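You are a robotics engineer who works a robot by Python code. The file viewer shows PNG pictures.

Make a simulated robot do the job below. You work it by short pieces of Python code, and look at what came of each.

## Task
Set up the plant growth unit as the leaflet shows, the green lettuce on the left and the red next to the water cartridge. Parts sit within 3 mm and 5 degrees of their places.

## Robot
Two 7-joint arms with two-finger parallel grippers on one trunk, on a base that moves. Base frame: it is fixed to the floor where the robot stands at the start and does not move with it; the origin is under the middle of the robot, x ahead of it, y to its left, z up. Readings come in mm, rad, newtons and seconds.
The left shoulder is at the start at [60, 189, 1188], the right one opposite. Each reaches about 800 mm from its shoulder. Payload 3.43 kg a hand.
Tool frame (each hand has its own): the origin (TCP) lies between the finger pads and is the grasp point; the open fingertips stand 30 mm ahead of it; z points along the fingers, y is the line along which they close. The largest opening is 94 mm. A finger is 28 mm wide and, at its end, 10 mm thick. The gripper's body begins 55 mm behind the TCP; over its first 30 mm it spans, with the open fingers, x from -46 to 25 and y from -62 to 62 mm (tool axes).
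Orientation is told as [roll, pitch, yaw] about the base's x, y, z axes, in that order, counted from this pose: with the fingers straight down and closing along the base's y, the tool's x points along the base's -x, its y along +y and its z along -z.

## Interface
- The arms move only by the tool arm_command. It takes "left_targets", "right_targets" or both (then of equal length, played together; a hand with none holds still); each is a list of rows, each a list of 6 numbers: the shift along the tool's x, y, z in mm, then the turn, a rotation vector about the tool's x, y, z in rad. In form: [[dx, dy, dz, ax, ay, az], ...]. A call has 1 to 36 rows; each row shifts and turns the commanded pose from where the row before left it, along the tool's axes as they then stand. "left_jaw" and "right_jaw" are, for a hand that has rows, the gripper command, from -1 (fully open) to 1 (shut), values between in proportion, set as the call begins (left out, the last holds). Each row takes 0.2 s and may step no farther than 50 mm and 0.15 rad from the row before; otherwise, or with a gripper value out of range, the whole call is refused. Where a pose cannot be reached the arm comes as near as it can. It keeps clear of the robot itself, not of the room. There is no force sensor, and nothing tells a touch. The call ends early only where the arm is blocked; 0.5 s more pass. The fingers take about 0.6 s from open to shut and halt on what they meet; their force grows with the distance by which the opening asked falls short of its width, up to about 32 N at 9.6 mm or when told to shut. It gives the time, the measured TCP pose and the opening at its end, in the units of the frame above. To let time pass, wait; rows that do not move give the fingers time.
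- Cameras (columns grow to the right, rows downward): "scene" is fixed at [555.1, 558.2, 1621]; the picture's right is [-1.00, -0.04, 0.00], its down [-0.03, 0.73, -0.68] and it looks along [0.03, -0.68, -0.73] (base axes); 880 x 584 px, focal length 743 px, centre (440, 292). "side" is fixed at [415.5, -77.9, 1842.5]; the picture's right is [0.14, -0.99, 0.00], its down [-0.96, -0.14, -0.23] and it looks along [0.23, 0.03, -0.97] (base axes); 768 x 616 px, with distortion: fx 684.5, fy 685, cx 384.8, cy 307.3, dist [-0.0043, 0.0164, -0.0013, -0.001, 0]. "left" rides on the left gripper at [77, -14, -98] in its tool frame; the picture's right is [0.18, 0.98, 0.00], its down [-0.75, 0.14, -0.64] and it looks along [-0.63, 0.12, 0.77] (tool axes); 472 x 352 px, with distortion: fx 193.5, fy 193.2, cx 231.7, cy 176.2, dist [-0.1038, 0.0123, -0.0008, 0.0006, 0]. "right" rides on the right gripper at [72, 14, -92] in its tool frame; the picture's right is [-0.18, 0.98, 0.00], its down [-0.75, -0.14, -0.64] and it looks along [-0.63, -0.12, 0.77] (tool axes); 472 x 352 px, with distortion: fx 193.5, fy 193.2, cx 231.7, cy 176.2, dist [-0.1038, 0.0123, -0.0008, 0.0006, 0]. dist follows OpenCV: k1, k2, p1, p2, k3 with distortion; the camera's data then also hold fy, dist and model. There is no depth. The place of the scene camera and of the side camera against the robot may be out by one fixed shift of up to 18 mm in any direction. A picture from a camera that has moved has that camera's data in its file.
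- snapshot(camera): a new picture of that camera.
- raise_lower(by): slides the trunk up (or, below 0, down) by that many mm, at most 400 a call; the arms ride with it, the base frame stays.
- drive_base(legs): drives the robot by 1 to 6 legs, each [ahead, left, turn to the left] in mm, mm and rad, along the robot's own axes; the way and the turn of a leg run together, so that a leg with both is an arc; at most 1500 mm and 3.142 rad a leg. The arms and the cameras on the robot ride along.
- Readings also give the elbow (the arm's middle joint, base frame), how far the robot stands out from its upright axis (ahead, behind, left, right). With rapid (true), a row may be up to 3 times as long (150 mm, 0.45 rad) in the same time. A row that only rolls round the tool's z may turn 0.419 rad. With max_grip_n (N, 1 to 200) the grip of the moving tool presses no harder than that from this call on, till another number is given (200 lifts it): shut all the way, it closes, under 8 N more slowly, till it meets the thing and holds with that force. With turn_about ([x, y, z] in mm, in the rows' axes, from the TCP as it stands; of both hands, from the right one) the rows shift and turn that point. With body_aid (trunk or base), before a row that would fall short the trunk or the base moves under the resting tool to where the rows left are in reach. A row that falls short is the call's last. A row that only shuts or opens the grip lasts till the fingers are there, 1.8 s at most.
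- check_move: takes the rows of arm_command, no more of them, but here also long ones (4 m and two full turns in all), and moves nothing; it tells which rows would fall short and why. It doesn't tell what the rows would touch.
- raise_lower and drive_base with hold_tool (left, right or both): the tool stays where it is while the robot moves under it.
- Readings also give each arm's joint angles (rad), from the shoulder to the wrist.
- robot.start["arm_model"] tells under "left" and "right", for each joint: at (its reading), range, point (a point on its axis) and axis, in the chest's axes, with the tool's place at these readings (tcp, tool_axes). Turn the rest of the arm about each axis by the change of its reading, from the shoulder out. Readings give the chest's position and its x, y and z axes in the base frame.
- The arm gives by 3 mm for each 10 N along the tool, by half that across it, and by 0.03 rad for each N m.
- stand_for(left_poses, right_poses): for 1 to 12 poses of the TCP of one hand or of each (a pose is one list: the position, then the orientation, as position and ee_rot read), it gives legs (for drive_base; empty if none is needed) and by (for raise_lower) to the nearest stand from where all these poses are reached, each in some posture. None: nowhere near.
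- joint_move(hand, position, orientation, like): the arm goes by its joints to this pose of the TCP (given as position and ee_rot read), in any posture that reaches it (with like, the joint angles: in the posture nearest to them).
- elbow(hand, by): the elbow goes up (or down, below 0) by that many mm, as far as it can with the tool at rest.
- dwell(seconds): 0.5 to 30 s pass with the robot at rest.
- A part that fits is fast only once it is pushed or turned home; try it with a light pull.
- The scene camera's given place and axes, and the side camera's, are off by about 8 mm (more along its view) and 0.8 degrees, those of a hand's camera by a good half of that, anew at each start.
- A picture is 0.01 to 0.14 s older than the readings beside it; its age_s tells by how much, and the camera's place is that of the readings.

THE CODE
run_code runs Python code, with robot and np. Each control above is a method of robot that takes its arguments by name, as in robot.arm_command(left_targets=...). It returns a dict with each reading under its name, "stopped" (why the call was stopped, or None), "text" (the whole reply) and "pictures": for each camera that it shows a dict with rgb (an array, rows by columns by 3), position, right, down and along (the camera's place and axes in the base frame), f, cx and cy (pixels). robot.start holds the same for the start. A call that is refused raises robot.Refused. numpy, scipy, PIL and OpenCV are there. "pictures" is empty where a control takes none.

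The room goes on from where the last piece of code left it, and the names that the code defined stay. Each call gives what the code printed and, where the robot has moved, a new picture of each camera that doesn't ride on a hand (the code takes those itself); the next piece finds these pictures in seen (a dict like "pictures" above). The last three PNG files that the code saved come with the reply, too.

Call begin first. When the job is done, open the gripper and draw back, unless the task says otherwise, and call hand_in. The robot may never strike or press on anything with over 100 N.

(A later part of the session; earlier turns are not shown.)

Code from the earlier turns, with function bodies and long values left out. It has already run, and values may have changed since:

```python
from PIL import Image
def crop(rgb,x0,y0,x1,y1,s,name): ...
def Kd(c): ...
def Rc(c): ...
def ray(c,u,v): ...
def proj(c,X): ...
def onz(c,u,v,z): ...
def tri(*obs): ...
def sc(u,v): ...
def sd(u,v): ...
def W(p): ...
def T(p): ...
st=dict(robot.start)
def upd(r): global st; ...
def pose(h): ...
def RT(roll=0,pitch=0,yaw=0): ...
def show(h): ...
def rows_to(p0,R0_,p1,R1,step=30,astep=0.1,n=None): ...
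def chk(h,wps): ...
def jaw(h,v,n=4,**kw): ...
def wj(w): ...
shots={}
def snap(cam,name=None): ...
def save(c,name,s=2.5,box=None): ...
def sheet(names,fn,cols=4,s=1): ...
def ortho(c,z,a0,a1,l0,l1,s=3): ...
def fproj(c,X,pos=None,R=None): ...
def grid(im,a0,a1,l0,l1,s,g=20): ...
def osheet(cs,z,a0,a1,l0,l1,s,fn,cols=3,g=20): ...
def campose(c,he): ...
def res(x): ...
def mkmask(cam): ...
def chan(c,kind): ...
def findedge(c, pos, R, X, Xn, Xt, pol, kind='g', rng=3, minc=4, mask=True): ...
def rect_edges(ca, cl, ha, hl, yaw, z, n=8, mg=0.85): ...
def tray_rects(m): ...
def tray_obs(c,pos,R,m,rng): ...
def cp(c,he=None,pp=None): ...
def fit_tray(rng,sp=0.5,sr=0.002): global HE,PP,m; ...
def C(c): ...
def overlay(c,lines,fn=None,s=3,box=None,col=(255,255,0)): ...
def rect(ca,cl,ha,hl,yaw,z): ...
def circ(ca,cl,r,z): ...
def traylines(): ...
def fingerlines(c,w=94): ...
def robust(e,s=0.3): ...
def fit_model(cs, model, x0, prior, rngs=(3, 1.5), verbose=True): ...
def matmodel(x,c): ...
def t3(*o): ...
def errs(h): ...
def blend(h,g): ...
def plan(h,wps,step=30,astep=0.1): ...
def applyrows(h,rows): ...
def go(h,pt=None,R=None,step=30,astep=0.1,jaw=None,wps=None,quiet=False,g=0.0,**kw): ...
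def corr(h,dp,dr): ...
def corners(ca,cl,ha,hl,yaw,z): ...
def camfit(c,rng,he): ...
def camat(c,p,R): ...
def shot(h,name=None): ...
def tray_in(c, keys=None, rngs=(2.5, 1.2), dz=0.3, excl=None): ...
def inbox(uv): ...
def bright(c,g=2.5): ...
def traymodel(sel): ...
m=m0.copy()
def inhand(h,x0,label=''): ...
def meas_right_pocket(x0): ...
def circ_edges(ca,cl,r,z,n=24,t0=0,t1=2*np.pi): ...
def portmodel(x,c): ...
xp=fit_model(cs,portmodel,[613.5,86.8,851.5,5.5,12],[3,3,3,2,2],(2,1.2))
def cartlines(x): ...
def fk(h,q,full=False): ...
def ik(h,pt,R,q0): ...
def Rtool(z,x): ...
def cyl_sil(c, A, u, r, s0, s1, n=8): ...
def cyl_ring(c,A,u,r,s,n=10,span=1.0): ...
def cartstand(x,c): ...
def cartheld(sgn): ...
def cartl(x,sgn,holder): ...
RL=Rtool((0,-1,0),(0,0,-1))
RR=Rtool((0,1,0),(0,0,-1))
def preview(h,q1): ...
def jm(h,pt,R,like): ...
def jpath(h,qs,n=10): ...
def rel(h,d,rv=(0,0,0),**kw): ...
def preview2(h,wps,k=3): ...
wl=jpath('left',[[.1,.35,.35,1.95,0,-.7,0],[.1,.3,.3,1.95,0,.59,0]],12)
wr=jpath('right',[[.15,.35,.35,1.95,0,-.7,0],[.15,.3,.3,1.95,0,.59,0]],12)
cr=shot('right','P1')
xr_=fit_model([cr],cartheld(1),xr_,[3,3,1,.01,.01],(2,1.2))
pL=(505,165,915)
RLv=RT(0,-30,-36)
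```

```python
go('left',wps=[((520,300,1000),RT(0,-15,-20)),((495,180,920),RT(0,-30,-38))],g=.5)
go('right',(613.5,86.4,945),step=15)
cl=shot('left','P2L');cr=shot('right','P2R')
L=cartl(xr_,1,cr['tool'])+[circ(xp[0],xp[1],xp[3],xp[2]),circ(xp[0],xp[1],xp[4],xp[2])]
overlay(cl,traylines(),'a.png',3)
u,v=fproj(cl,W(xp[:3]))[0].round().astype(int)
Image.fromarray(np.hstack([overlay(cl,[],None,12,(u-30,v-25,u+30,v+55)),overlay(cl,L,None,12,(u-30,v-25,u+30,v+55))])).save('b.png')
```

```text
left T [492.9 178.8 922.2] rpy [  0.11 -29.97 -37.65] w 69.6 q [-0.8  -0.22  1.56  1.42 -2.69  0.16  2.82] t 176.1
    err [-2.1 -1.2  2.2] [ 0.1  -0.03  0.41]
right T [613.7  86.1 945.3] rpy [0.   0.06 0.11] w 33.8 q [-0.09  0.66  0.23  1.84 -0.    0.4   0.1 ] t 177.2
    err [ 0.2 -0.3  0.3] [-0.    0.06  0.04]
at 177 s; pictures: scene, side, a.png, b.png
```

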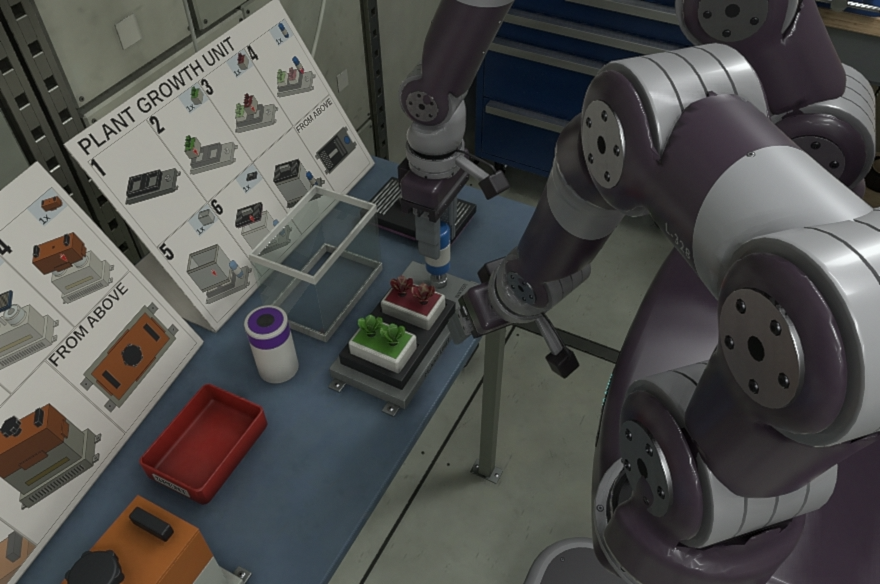

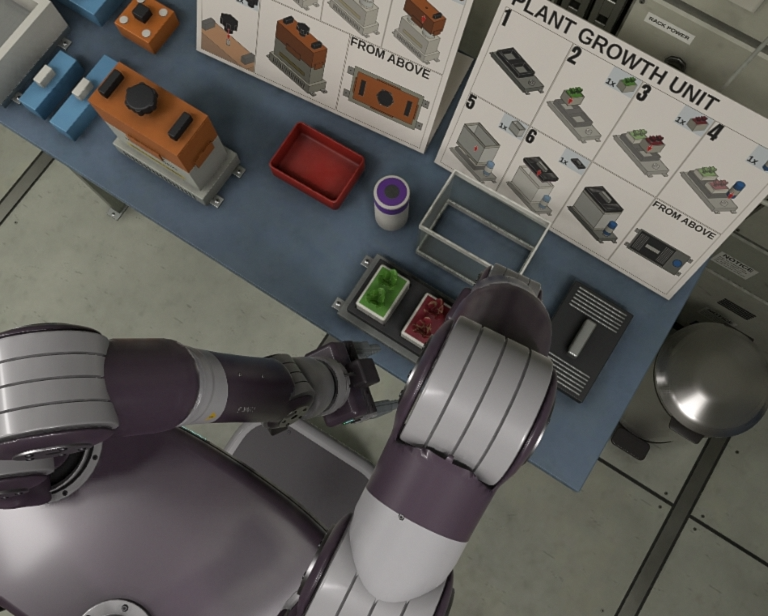

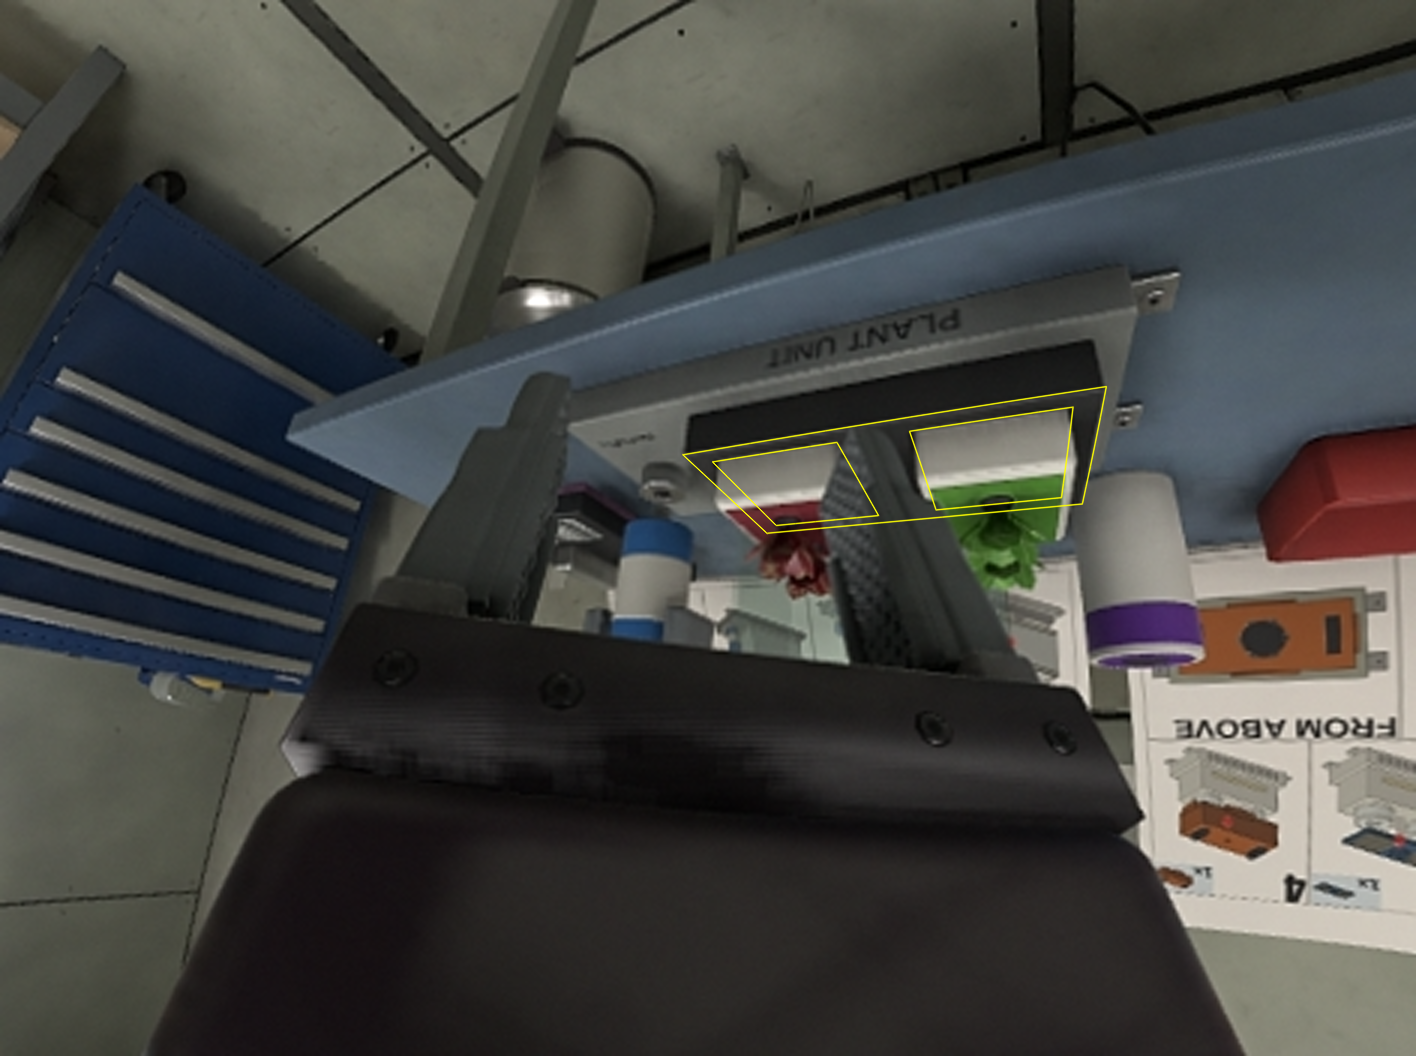

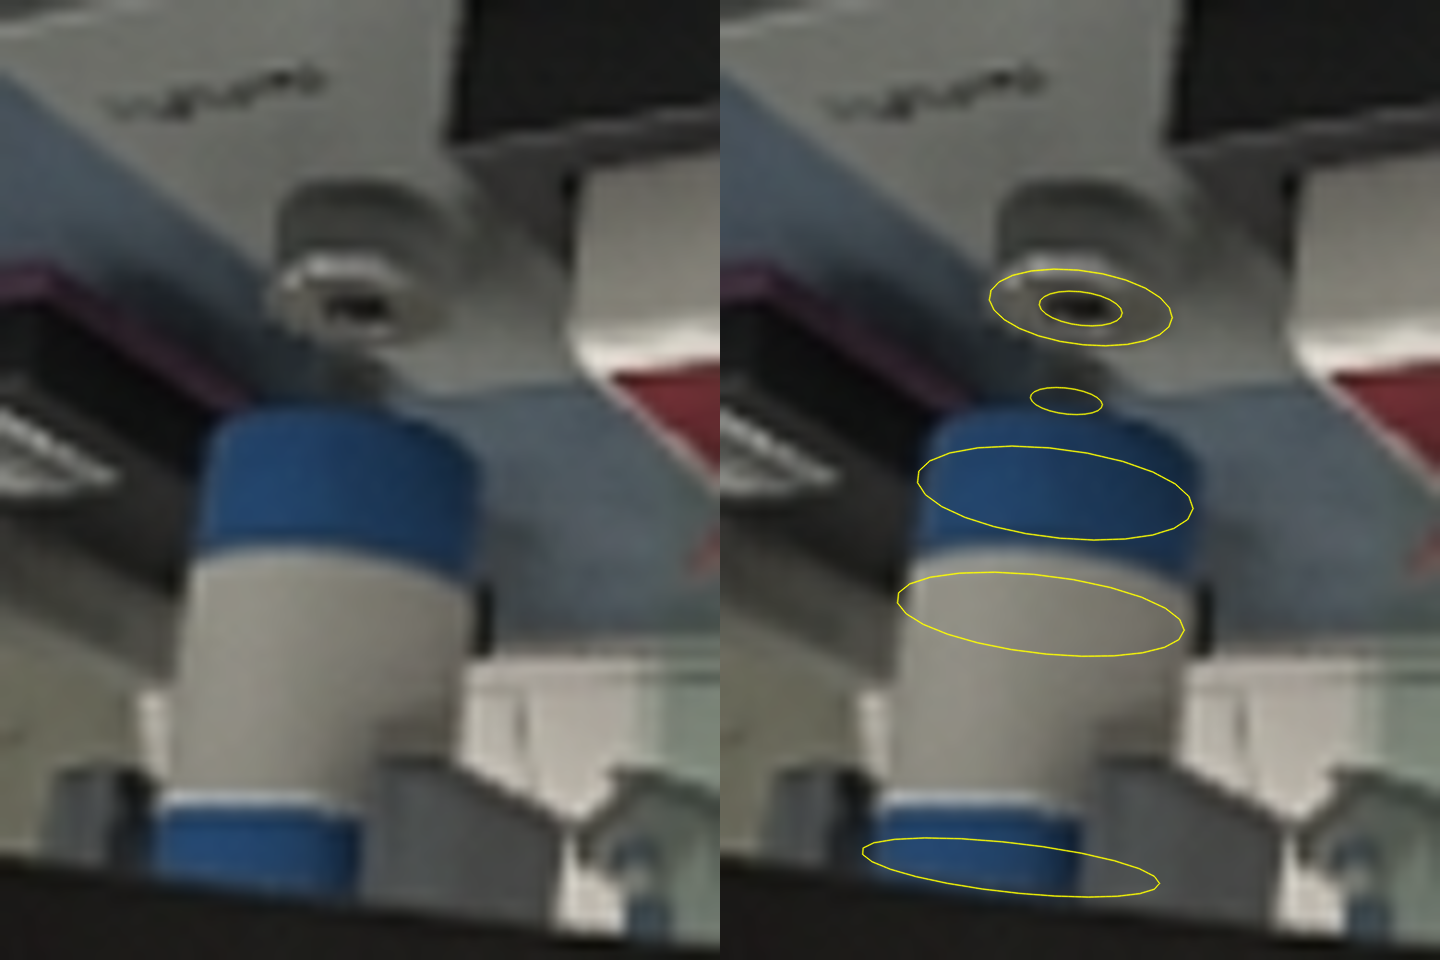

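```python
def shifted(c,d):
    q={k:v for k,v in c.items()};q['position']=c['position']-W(d);return q
def basefit(x,c):
    # anchor model: tray edges + port, x = offset (da,dl,dz)
    q=m.copy();q[0]+=x[0];q[1]+=x[1];q[3]+=x[2];q[4]+=x[2];o=tray_rects(q);out=[]
    for k,i,pol in c['sel']:
        X,n,t=o[k][i];out.append((X,X+n,X+t,pol,'g',3))
    if c.get('port'):out.append((*circ_edges(xp[0]+x[0],xp[1]+x[1],5.0,xp[2]+x[2]),1,'g',8))
    return out
cl['sel']=[('outb',1,1),('outt',1,-1),('outt',3,1),('outt',2,1)];cl['port']=True;cl['mask']=False
cr['sel']=[('outb',1,1),('outt',0,1),('outt',3,1)];cr['mask']=False
ol=fit_model([cl],basefit,[0,0,0],[2,2,2],(2,1.2));print([(o[0],o[1].sum()) for o in fit_model.O[0]])
orr=fit_model([cr],basefit,[0,0,0],[2,2,.7],(2,1.2));print([(o[0],o[1].sum()) for o in fit_model.O[0]])
cl2=shifted(cl,ol);cr2=shifted(cr,orr)
def cartworld(x,c):
    # x: nozzle tip a,l,z ; tilt a, tilt l; radius
    u=-W((x[3],x[4],1));u/=np.linalg.norm(u);A=W(x[:3])-84.5*u
    o=[(*e,-1,'r',10) for e in cyl_sil(c,A,u,x[5],36,53.5)]
    o+=[(*cyl_ring(c,A,u,x[5],25.77),1,'r',10),(*cyl_ring(c,A,u,x[5],56.49),-1,'r',10)]
    if c['cam']=='left':o+=[(*e,-1,'br',6) for e in cyl_sil(c,A,u,x[5]-.3,59,69)]
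    return o
def cartwl(x):
    u=-W((x[3],x[4],1));u/=np.linalg.norm(u);A=W(x[:3])-84.5*u
    return cartl([0,0,0,0,0],1,(A,np.stack([np.cross([0,1,0],u),[0,1,0],u],1)))
xw=fit_model([cl2,cr2],cartworld,[615,86.4,860,0,0,17.2],[3,3,3,.02,.01,.5],(3,2,1.2));print([[(o[0],o[1].sum()) for o in O] for O in fit_model.O])
print('nozzle-port',xw[:3]-xp[:3])
L=cartwl(xw)+[circ(xp[0],xp[1],xp[3],xp[2]),circ(xp[0],xp[1],xp[4],xp[2])]+traylines()
overlay(cl2,L,'b.png',12,(u-40,v-35,u+60,v+55));overlay(cr2,L,'a.png',5,(130,20,400,230))
```

```text
n 67 mad px 0.16 [ 0.514 -0.406 -0.436]
[(0, np.int64(14)), (1, np.int64(14)), (2, np.int64(4)), (3, np.int64(14)), (4, np.int64(21))]
n 28 mad px 0.12 [-0.175 -0.983  0.699]
[(0, np.int64(14)), (1, np.int64(10)), (2, np.int64(4))]
n 65 mad px 0.13 [613.164  86.882 860.514   0.017   0.005  17.228]
[[(0, np.int64(2)), (1, np.int64(5)), (2, np.int64(7)), (3, np.int64(10)), (4, np.int64(7)), (5, np.int64(8))], [(0, np.int64(2)), (1, np.int64(4)), (2, np.int64(10)), (3, np.int64(10))]]
nozzle-port [-0.01   0.558  9.753]
at 177 s; pictures: b.png, a.png
```

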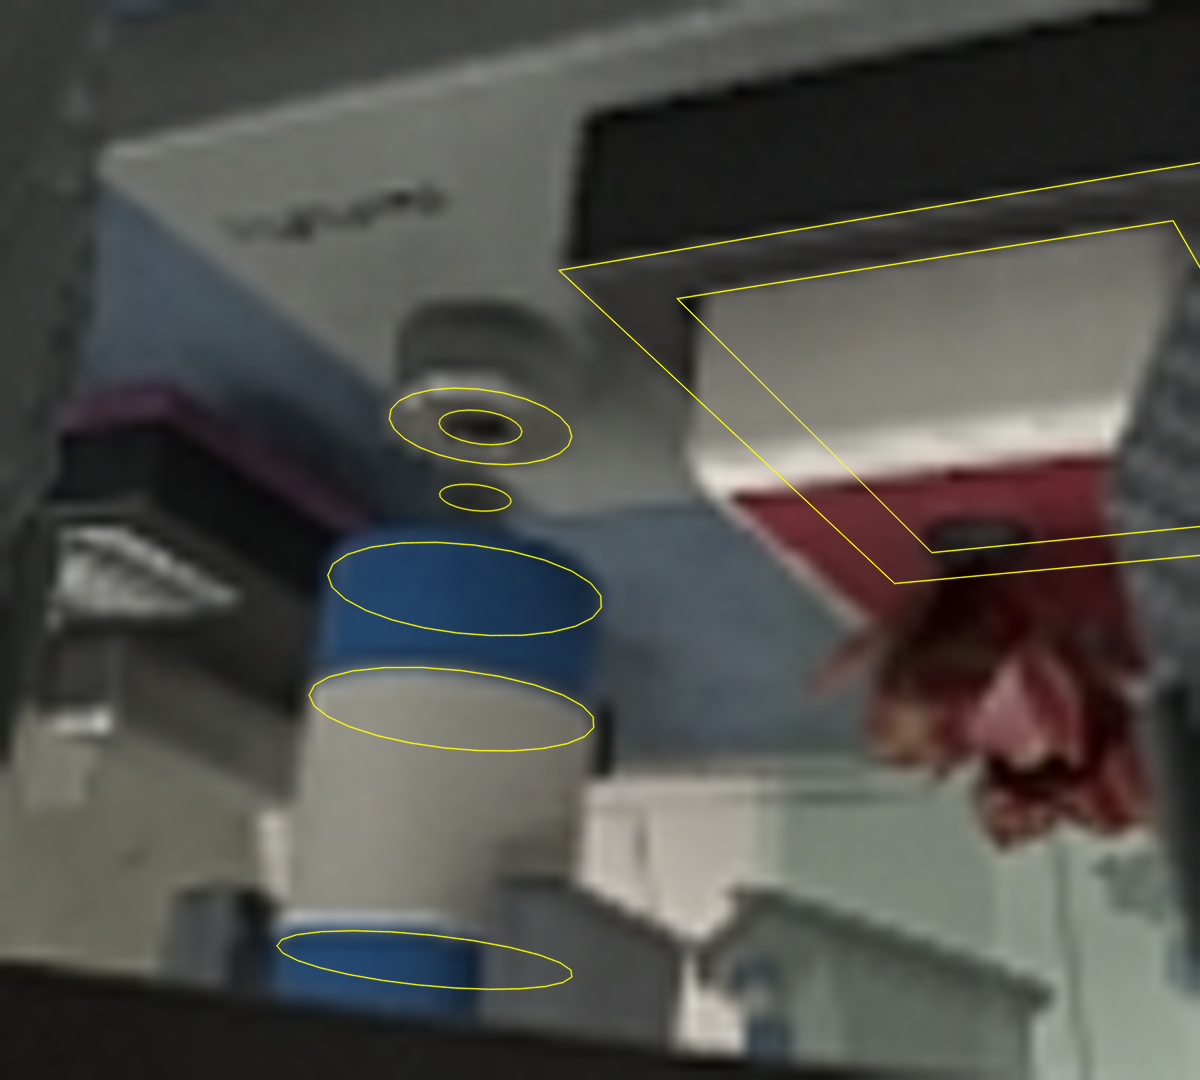

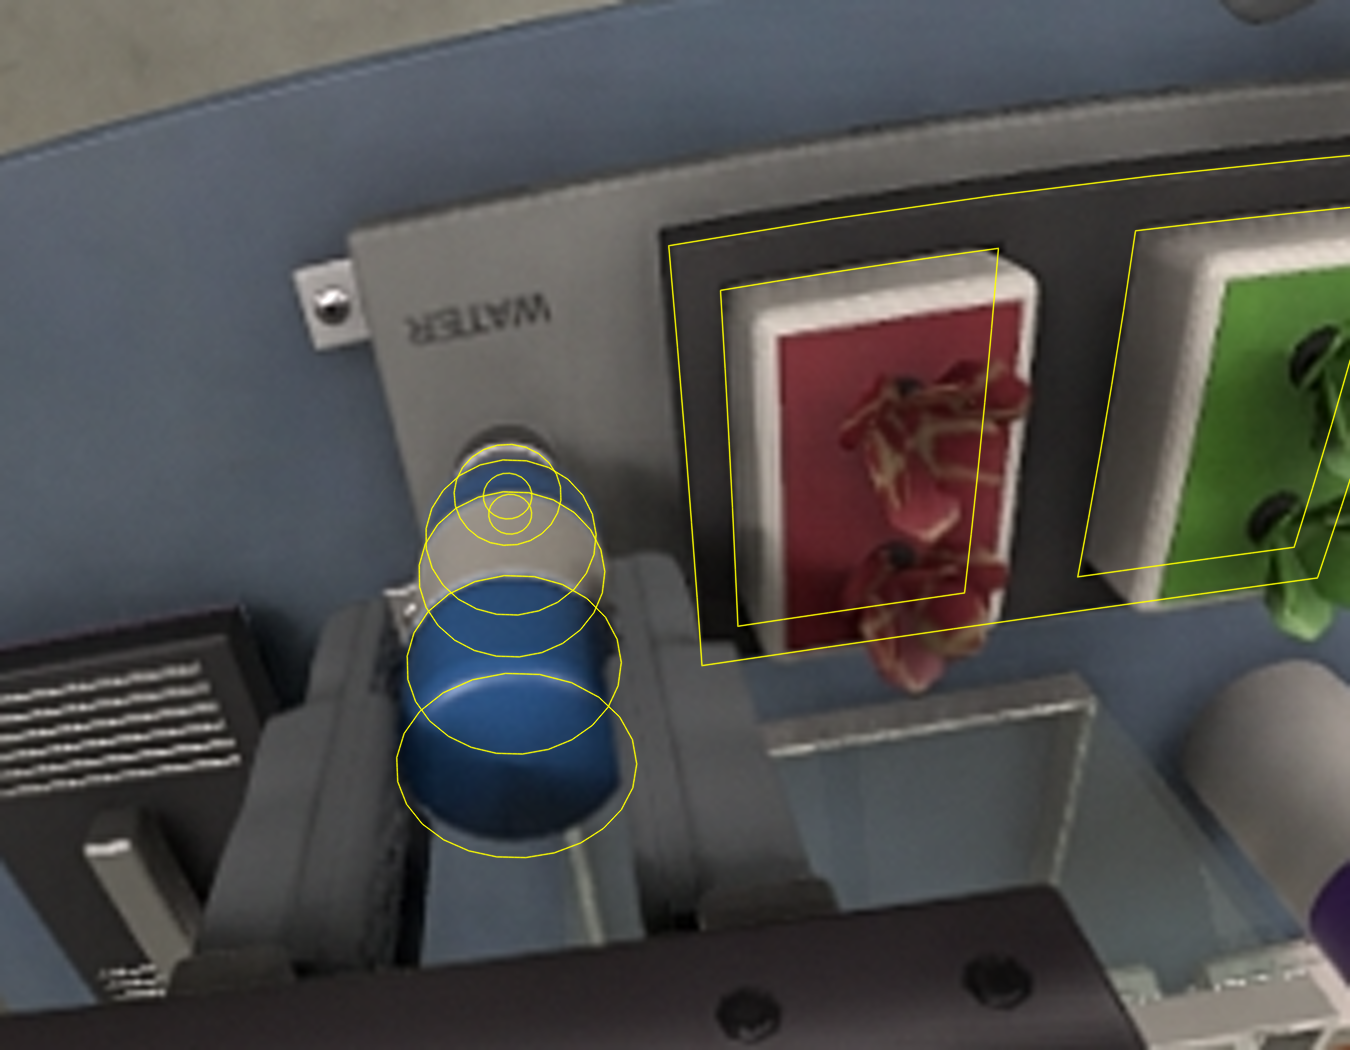

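```python
ims=[]
def view_port():
    c=shot('left');ims.append(overlay(c,[],None,7,(u-30,v-22,u+30,v+55)));return c
for z in(937,933,929,925):
    go('right',(613.7,86.0,z),step=3)
    view_port()
    cr=shot('right');cr['mask']=False
    xx=fit_model([cr],cartheld(1),xr_,[.01,1,2,.001,.001],(2,1.2))
    if errs('right')[0][2]>2.5 or abs(xx[2]-xr_[2])>1:print('touch?');break
Image.fromarray(np.hstack(ims)[::-1,::-1]).save('a.png')
```

```text
right T [615.2  89.1 935.9] rpy [0.   0.11 0.11] w 33.8 q [-0.09  0.68  0.24  1.83 -0.    0.39  0.1 ] t 178.2
    err [ 1.5  3.1 -1.1] [-0.    0.11  0.04]
n 24 mad px 0.08 [ 0.34   0.085 -3.274  0.007 -0.001]
right T [614.2  87.9 934.8] rpy [-0.29  0.34  0.11] w 33.8 q [-0.09  0.69  0.24  1.82 -0.02  0.39  0.12] t 178.9
    err [0.5 1.9 1.8] [-0.29  0.34  0.05]
n 24 mad px 0.12 [ 0.34   0.088 -3.276  0.007 -0.001]
right T [613.8  87.  928.9] rpy [-0.46  0.34  0.28] w 33.8 q [-0.09  0.7   0.25  1.82 -0.02  0.38  0.12] t 179.6
    err [ 0.1  1.  -0.1] [-0.46  0.34  0.22]
n 27 mad px 0.1 [ 0.34   0.115 -3.304  0.007 -0.001]
right T [613.3  86.6 924.6] rpy [-0.11  0.    0.05] w 33.8 q [-0.09  0.7   0.25  1.82 -0.02  0.36  0.11] t 180.5
    err [-0.4  0.6 -0.4] [-0.11 -0.   -0.01]
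n 25 mad px 0.16 [ 0.34   0.107 -3.568  0.007 -0.001]
at 180 s; pictures: scene, side, a.png
```

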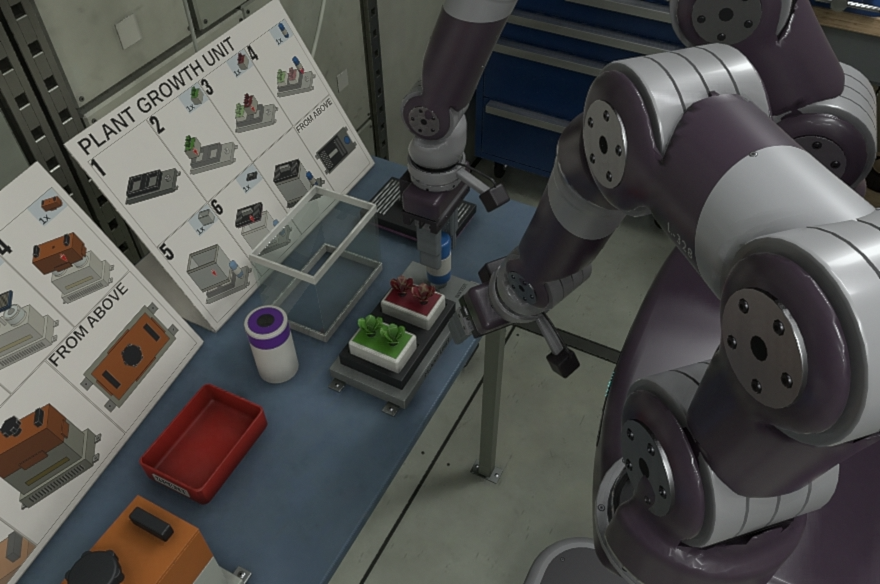

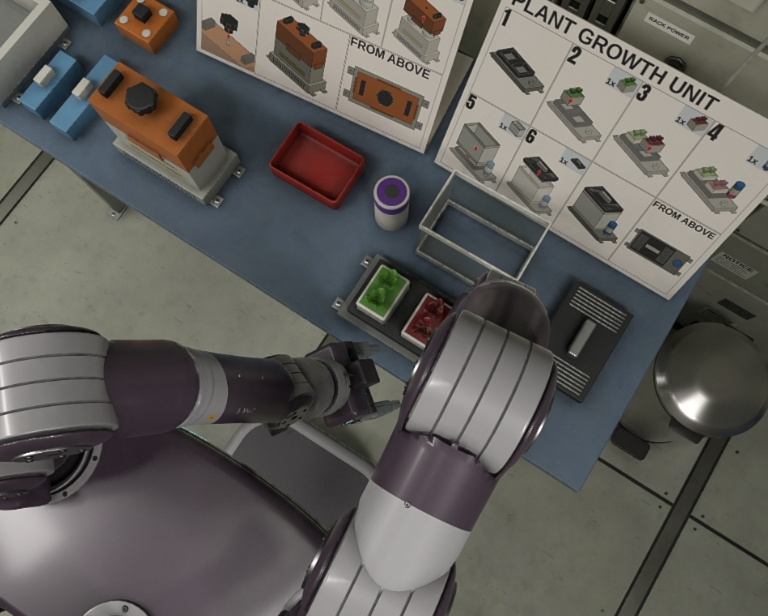

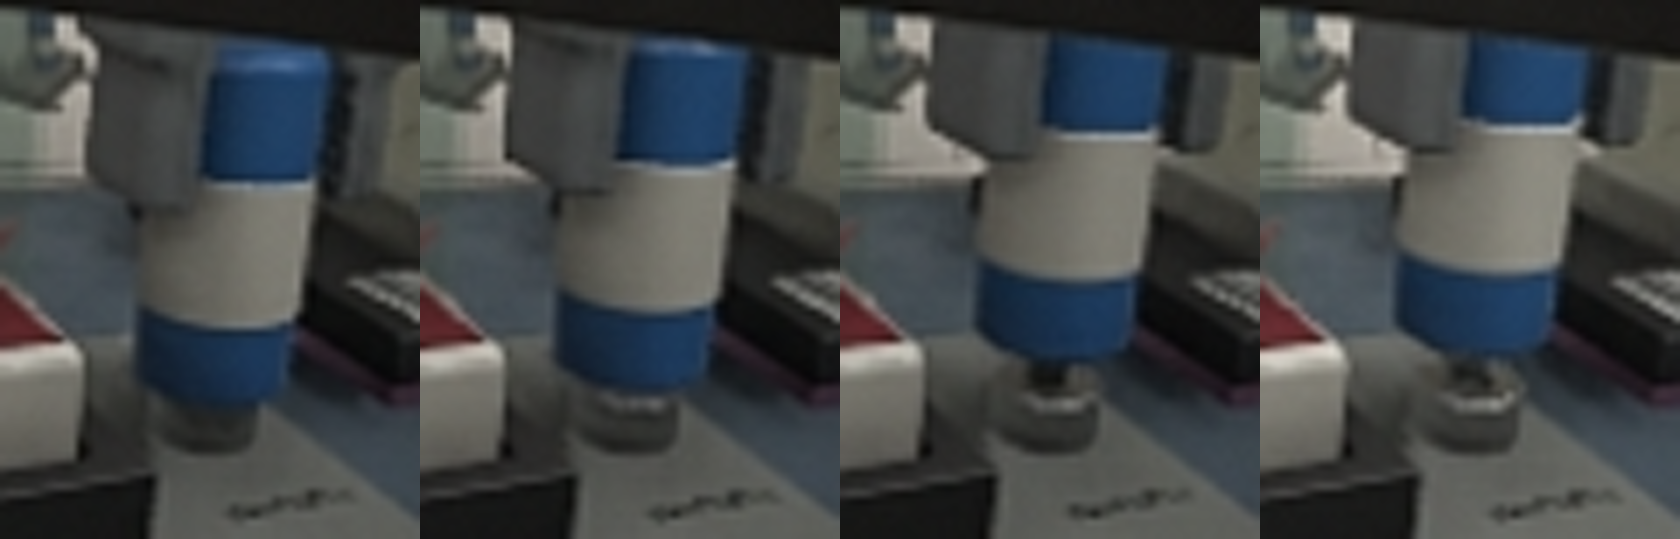

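```python
def cart_z(x0):
    c=view_port();c['sel']=cl['sel'];c['port']=False;c['mask']=False
    o=fit_model([c],basefit,ol,[.5,.5,1],(2,1.2),False)
    x=fit_model([shifted(c,o)],cartworld,x0,[.5,.5,5,.02,.01,.01],(3,2,1.2),False);print('   nozzle tip',x);return x
ims=[]
xw2=cart_z([613.2,86.3,840.5,0.01,0,17.23])
for z in(923,921,919):
    go('right',(613.5,86.2,z),step=2)
    xw2=cart_z(xw2)
    cr=shot('right');cr['mask']=False
    xx=fit_model([cr],cartheld(1),xr_,[.01,1,2,.001,.001],(2,1.2))
Image.fromarray(np.hstack(ims[::-1])[::-1,::-1]).save('a.png')
```

```text
nozzle tip [613.296  86.24  841.65    0.006   0.003  17.23 ]
right T [613.3  86.6 924.6] rpy [-0.11  0.    0.05] w 33.8 q [-0.09  0.71  0.25  1.82 -0.02  0.36  0.11] t 180.9
    err [-0.2  0.4  1.6] [-0.11 -0.   -0.01]
   nozzle tip [613.351  86.079 841.481   0.002   0.006  17.23 ]
n 25 mad px 0.09 [ 0.34   0.085 -3.591  0.007 -0.001]
right T [613.3  86.6 924.6] rpy [-0.11  0.    0.05] w 33.8 q [-0.09  0.71  0.25  1.81 -0.02  0.37  0.11] t 181.3
    err [-0.2  0.4  3.6] [-0.11 -0.   -0.01]
   nozzle tip [613.427  86.032 841.565  -0.001   0.009  17.23 ]
n 25 mad px 0.16 [ 0.34   0.127 -3.559  0.007 -0.001]
right T [613.3  86.6 924.6] rpy [-0.11  0.    0.05] w 33.8 q [-0.09  0.71  0.25  1.81 -0.02  0.37  0.11] t 181.7
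    err [-0.2  0.4  5.6] [-0.11 -0.   -0.01]
   nozzle tip [613.574  86.076 841.402  -0.      0.012  17.23 ]
n 25 mad px 0.15 [ 0.34   0.088 -3.539  0.007 -0.001]
at 182 s; pictures: scene, side, a.png
```

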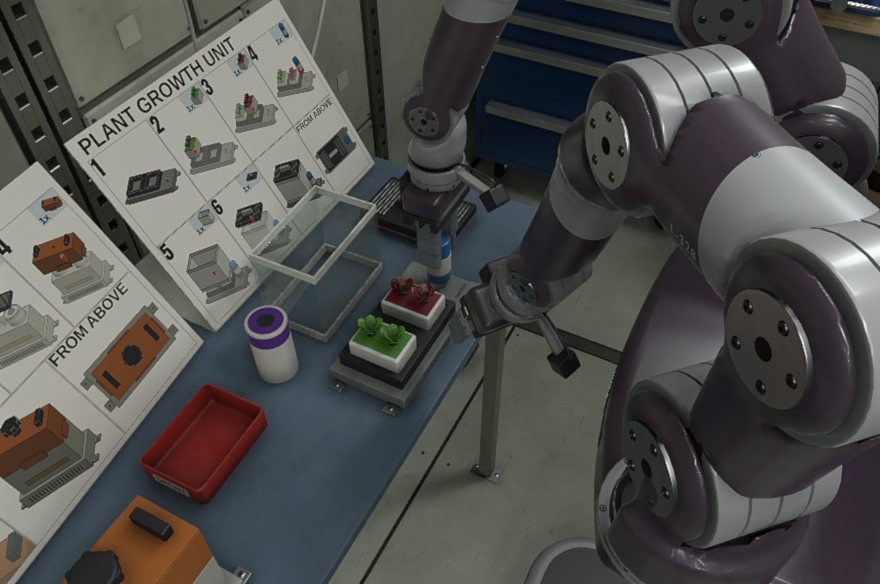

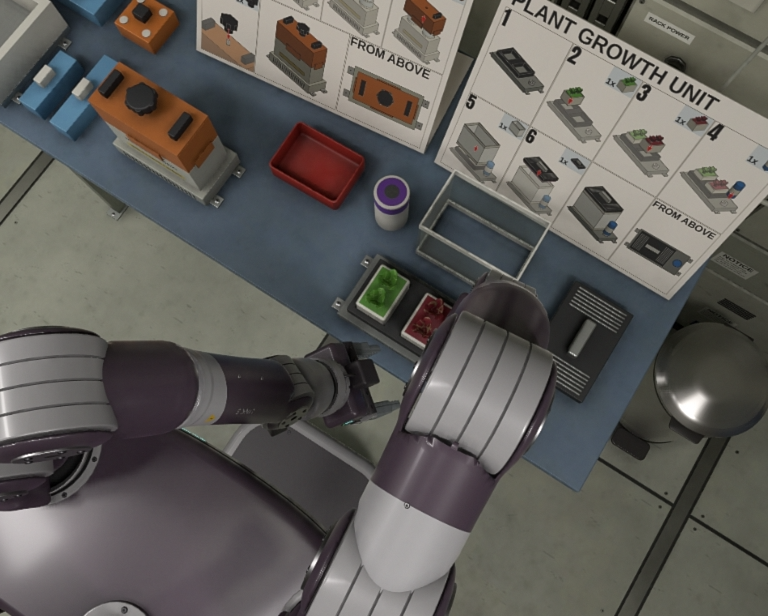

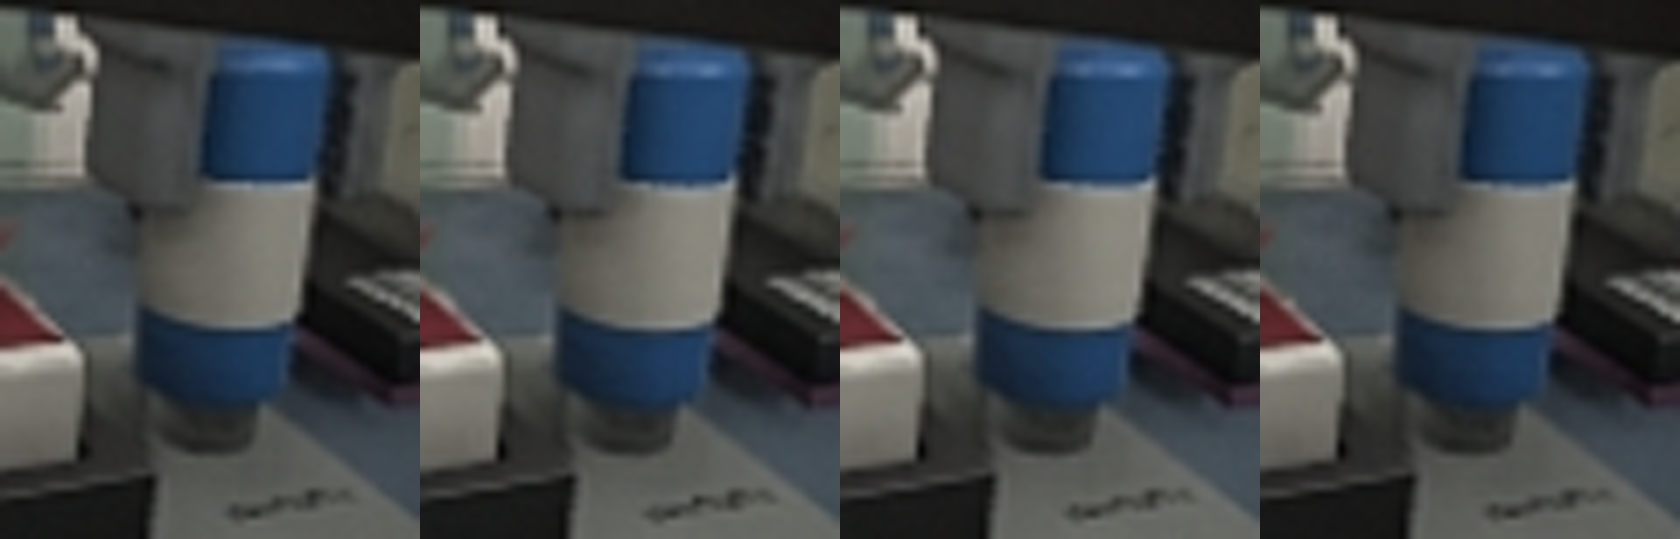

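```python
ims=[]
for z in(925,927.5):
    go('right',(613.4,86.2,z),step=2)
    xw2=cart_z(xw2)
Image.fromarray(np.hstack(ims[::-1])[::-1,::-1]).save('a.png')
```

```text
right T [613.3  86.6 924.6] rpy [-0.11  0.    0.05] w 33.8 q [-0.09  0.71  0.25  1.82 -0.02  0.37  0.11] t 182.7
    err [-0.1  0.4 -0.4] [-0.11 -0.   -0.01]
   nozzle tip [613.389  85.873 841.958  -0.01    0.014  17.23 ]
right T [613.3  86.5 924.6] rpy [-0.11  0.    0.05] w 33.8 q [-0.09  0.7   0.26  1.82 -0.02  0.36  0.11] t 183.2
    err [-0.1  0.3 -2.9] [-0.11 -0.   -0.01]
   nozzle tip [613.303  85.753 842.059  -0.01    0.018  17.231]
at 183 s; pictures: scene, side, a.png
```

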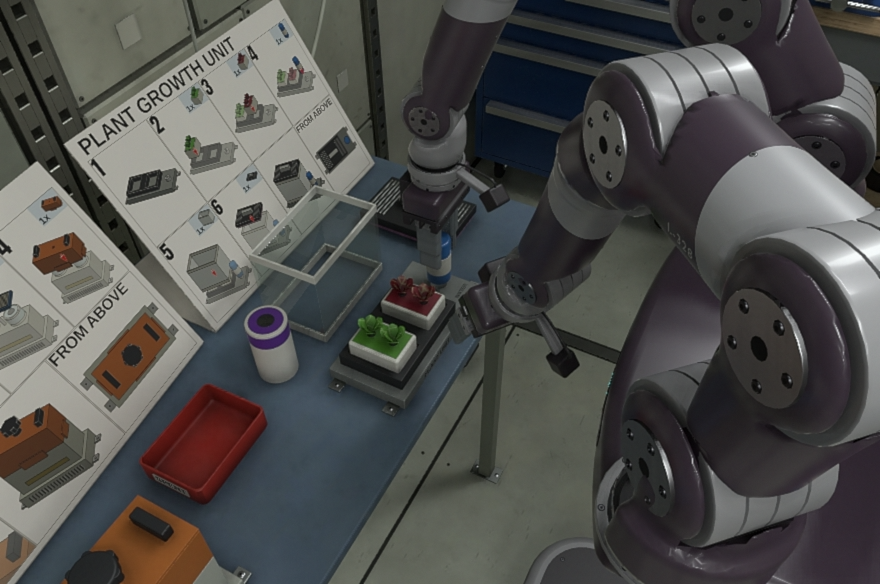

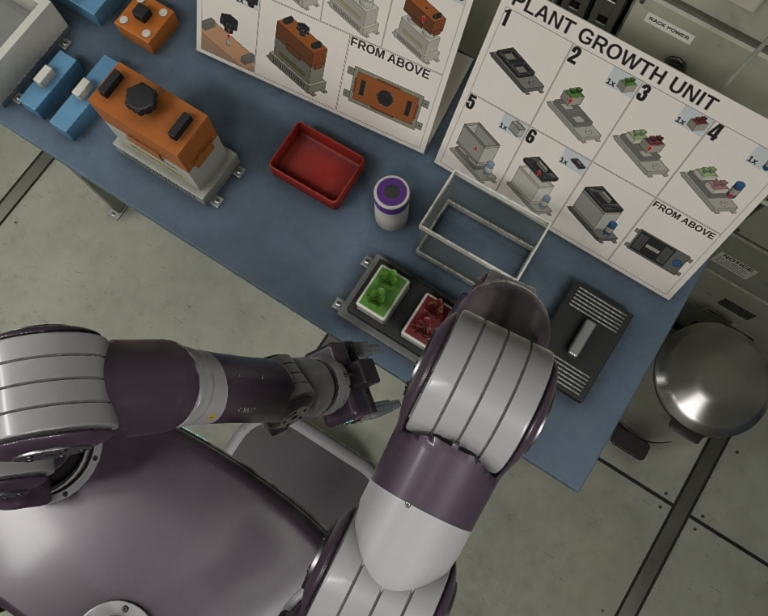

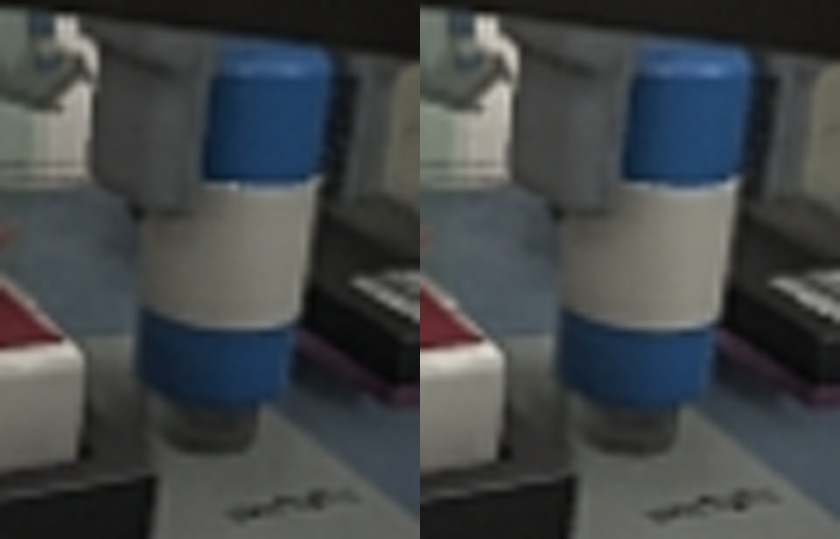

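```python
go('right',(613.4,86.2,924.8))
jaw('right',wj(50),4)
go('right',wps=[((613.4,86.2,965),None),((613.4,86.2,1030),None)],step=15)
cart_z(xw2)
chk('left',[((520,300,1000),RT(0,-15,-20)),((580,400,1040),RT(0,0,0))])
go('left',(520,300,1000),RT(0,-15,-20))
go('left',(580,400,1040),RT(0,0,0))
```

```text
right T [613.3  86.6 924.6] rpy [-0.11  0.    0.05] w 33.8 q [-0.09  0.7   0.26  1.82 -0.02  0.36  0.11] t 183.6
    err [-0.1  0.4 -0.2] [-0.11 -0.   -0.01]
right T [614.5  89.  924.9] rpy [-0.06  0.11  0.05] w 49.5 q [-0.09  0.71  0.25  1.81 -0.01  0.37  0.1 ] t 184.8
right T [ 613.4   87.9 1029.5] rpy [-0.06  0.11  0.05] w 49.5 q [-0.09  0.48  0.16  1.87 -0.    0.63  0.1 ] t 187.0
    err [-0.   1.7 -0.5] [-0.06  0.11 -0.01]
   nozzle tip [613.2    85.796 842.325  -0.018   0.02   17.232]
left hand would fall short: row 2 (row 2: joint 4 at its end (1 is at the shoulder); short by 104.0 mm and 0.384 rad; another posture of the arm reaches the last pose; with body_aid the robot looks for a place from which the rows are in reach)
left T [ 520.1  301.4 1000.7] rpy [ -0.06 -15.18 -20.12] w 69.6 q [-0.43  0.29  0.3   2.3  -2.37  0.03  2.44] t 189.3
    err [0.1 1.4 0.7] [-0.11 -0.15 -0.13]
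left T [ 580.   401.6 1036.7] rpy [-0.34  0.34  0.05] w 69.6 q [-0.08  0.37  0.21  1.98  0.02  0.58  0.06] t 192.4
    err [ 0.   1.6 -3.3] [-0.34  0.34  0.05]
at 192 s; pictures: scene, side
```

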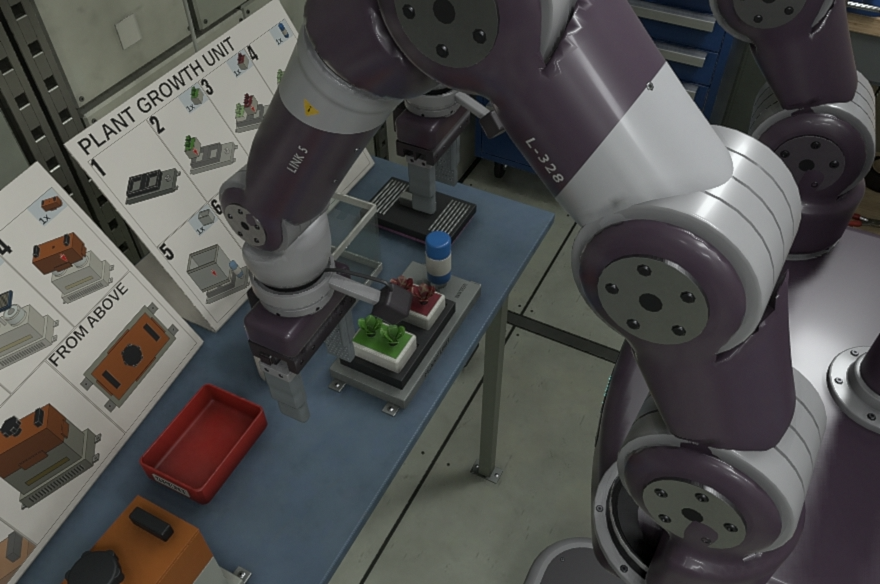

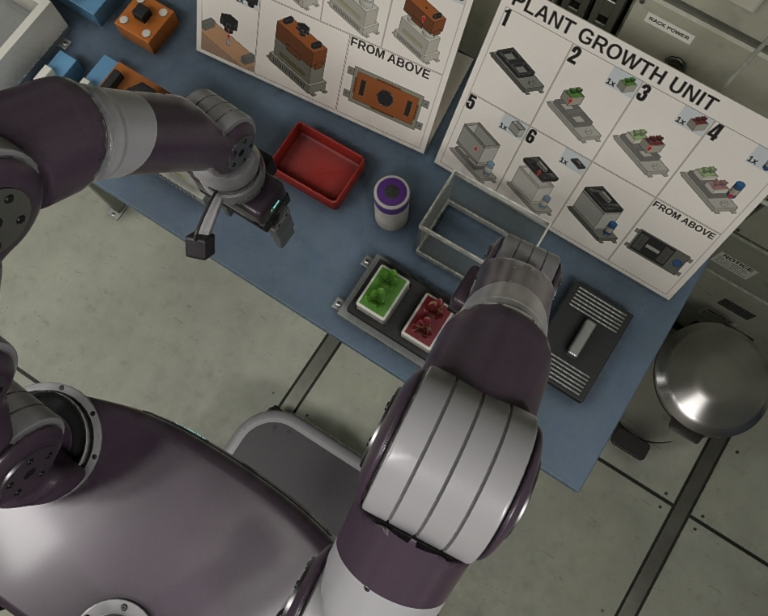

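```python
chk('right',[((710,160,1030),RT(0,0,0)),((760,160,1040),RT(0,0,0)),((760,160,1070),RT(0,0,0))])
chk('right',[((760,160,1030),RT(0,0,90))])
jaw('right',-1,3)
for n,p,R in [('V1',(700,160,1030),RT(0,0,0)),('V2',(770,160,1020),RT(0,0,0)),('V3',(760,160,1020),RT(0,0,90)),('V4',(760,190,1020),RT(0,0,90))]:
    go('right',p,R,astep=.13);shot('right',n)
def CC(n): return camat(shots[n],*shots[n]['cmd'])
sheet(['V1','V2','V3','V4'],'a.png',2,2)
```

```text
right hand would fall short: row 2, 3 (row 2: joint 6 at its end (1 is at the shoulder); short by 32.0 mm and 0.0 rad; the last pose is in reach with the trunk moved by 100.0 mm; with body_aid the robot looks for a place from which the rows are in reach)
right hand would fall short: row 4 (row 4: joint 6 at its end (1 is at the shoulder); short by 28.0 mm and 0.244 rad; the last pose is in reach with the trunk moved by 100.0 mm; with body_aid the robot looks for a place from which the rows are in reach)
right T [ 613.2   87.8 1029.9] rpy [ 0.17 -0.4   0.11] w 93.9 q [-0.09  0.48  0.16  1.88  0.    0.61  0.09] t 193.5
right T [ 700.1  163.2 1029.9] rpy [ 0.17 -0.06 -0.35] w 93.9 q [-0.23  0.77  0.05  1.46  0.    0.86  0.24] t 195.0
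    err [ 0.1  3.2 -0.1] [ 0.17 -0.06 -0.35]
right T [ 736.4  161.2 1024.6] rpy [ 0.17  0.11 -0.41] w 93.9 q [-0.21  0.9   0.    1.27  0.    0.96  0.22] t 195.8
    err [-33.6   1.2   4.6] [ 0.17  0.11 -0.41]
right T [ 725.4  160.8 1024.8] rpy [-0.06 -0.23 89.49] w 93.9 q [-0.21  0.85  0.04  1.31  0.    0.93 -1.34] t 198.9
    err [-34.6   0.8   4.8] [ 0.23 -0.06 -0.51]
right T [ 725.9  189.4 1024.7] rpy [ 0.06 -0.23 89.37] w 93.9 q [-0.27  0.88  0.04  1.27  0.    0.96 -1.29] t 199.6
    err [-34.1  -0.6   4.7] [ 0.23  0.06 -0.63]
at 200 s; pictures: scene, side, a.png
```

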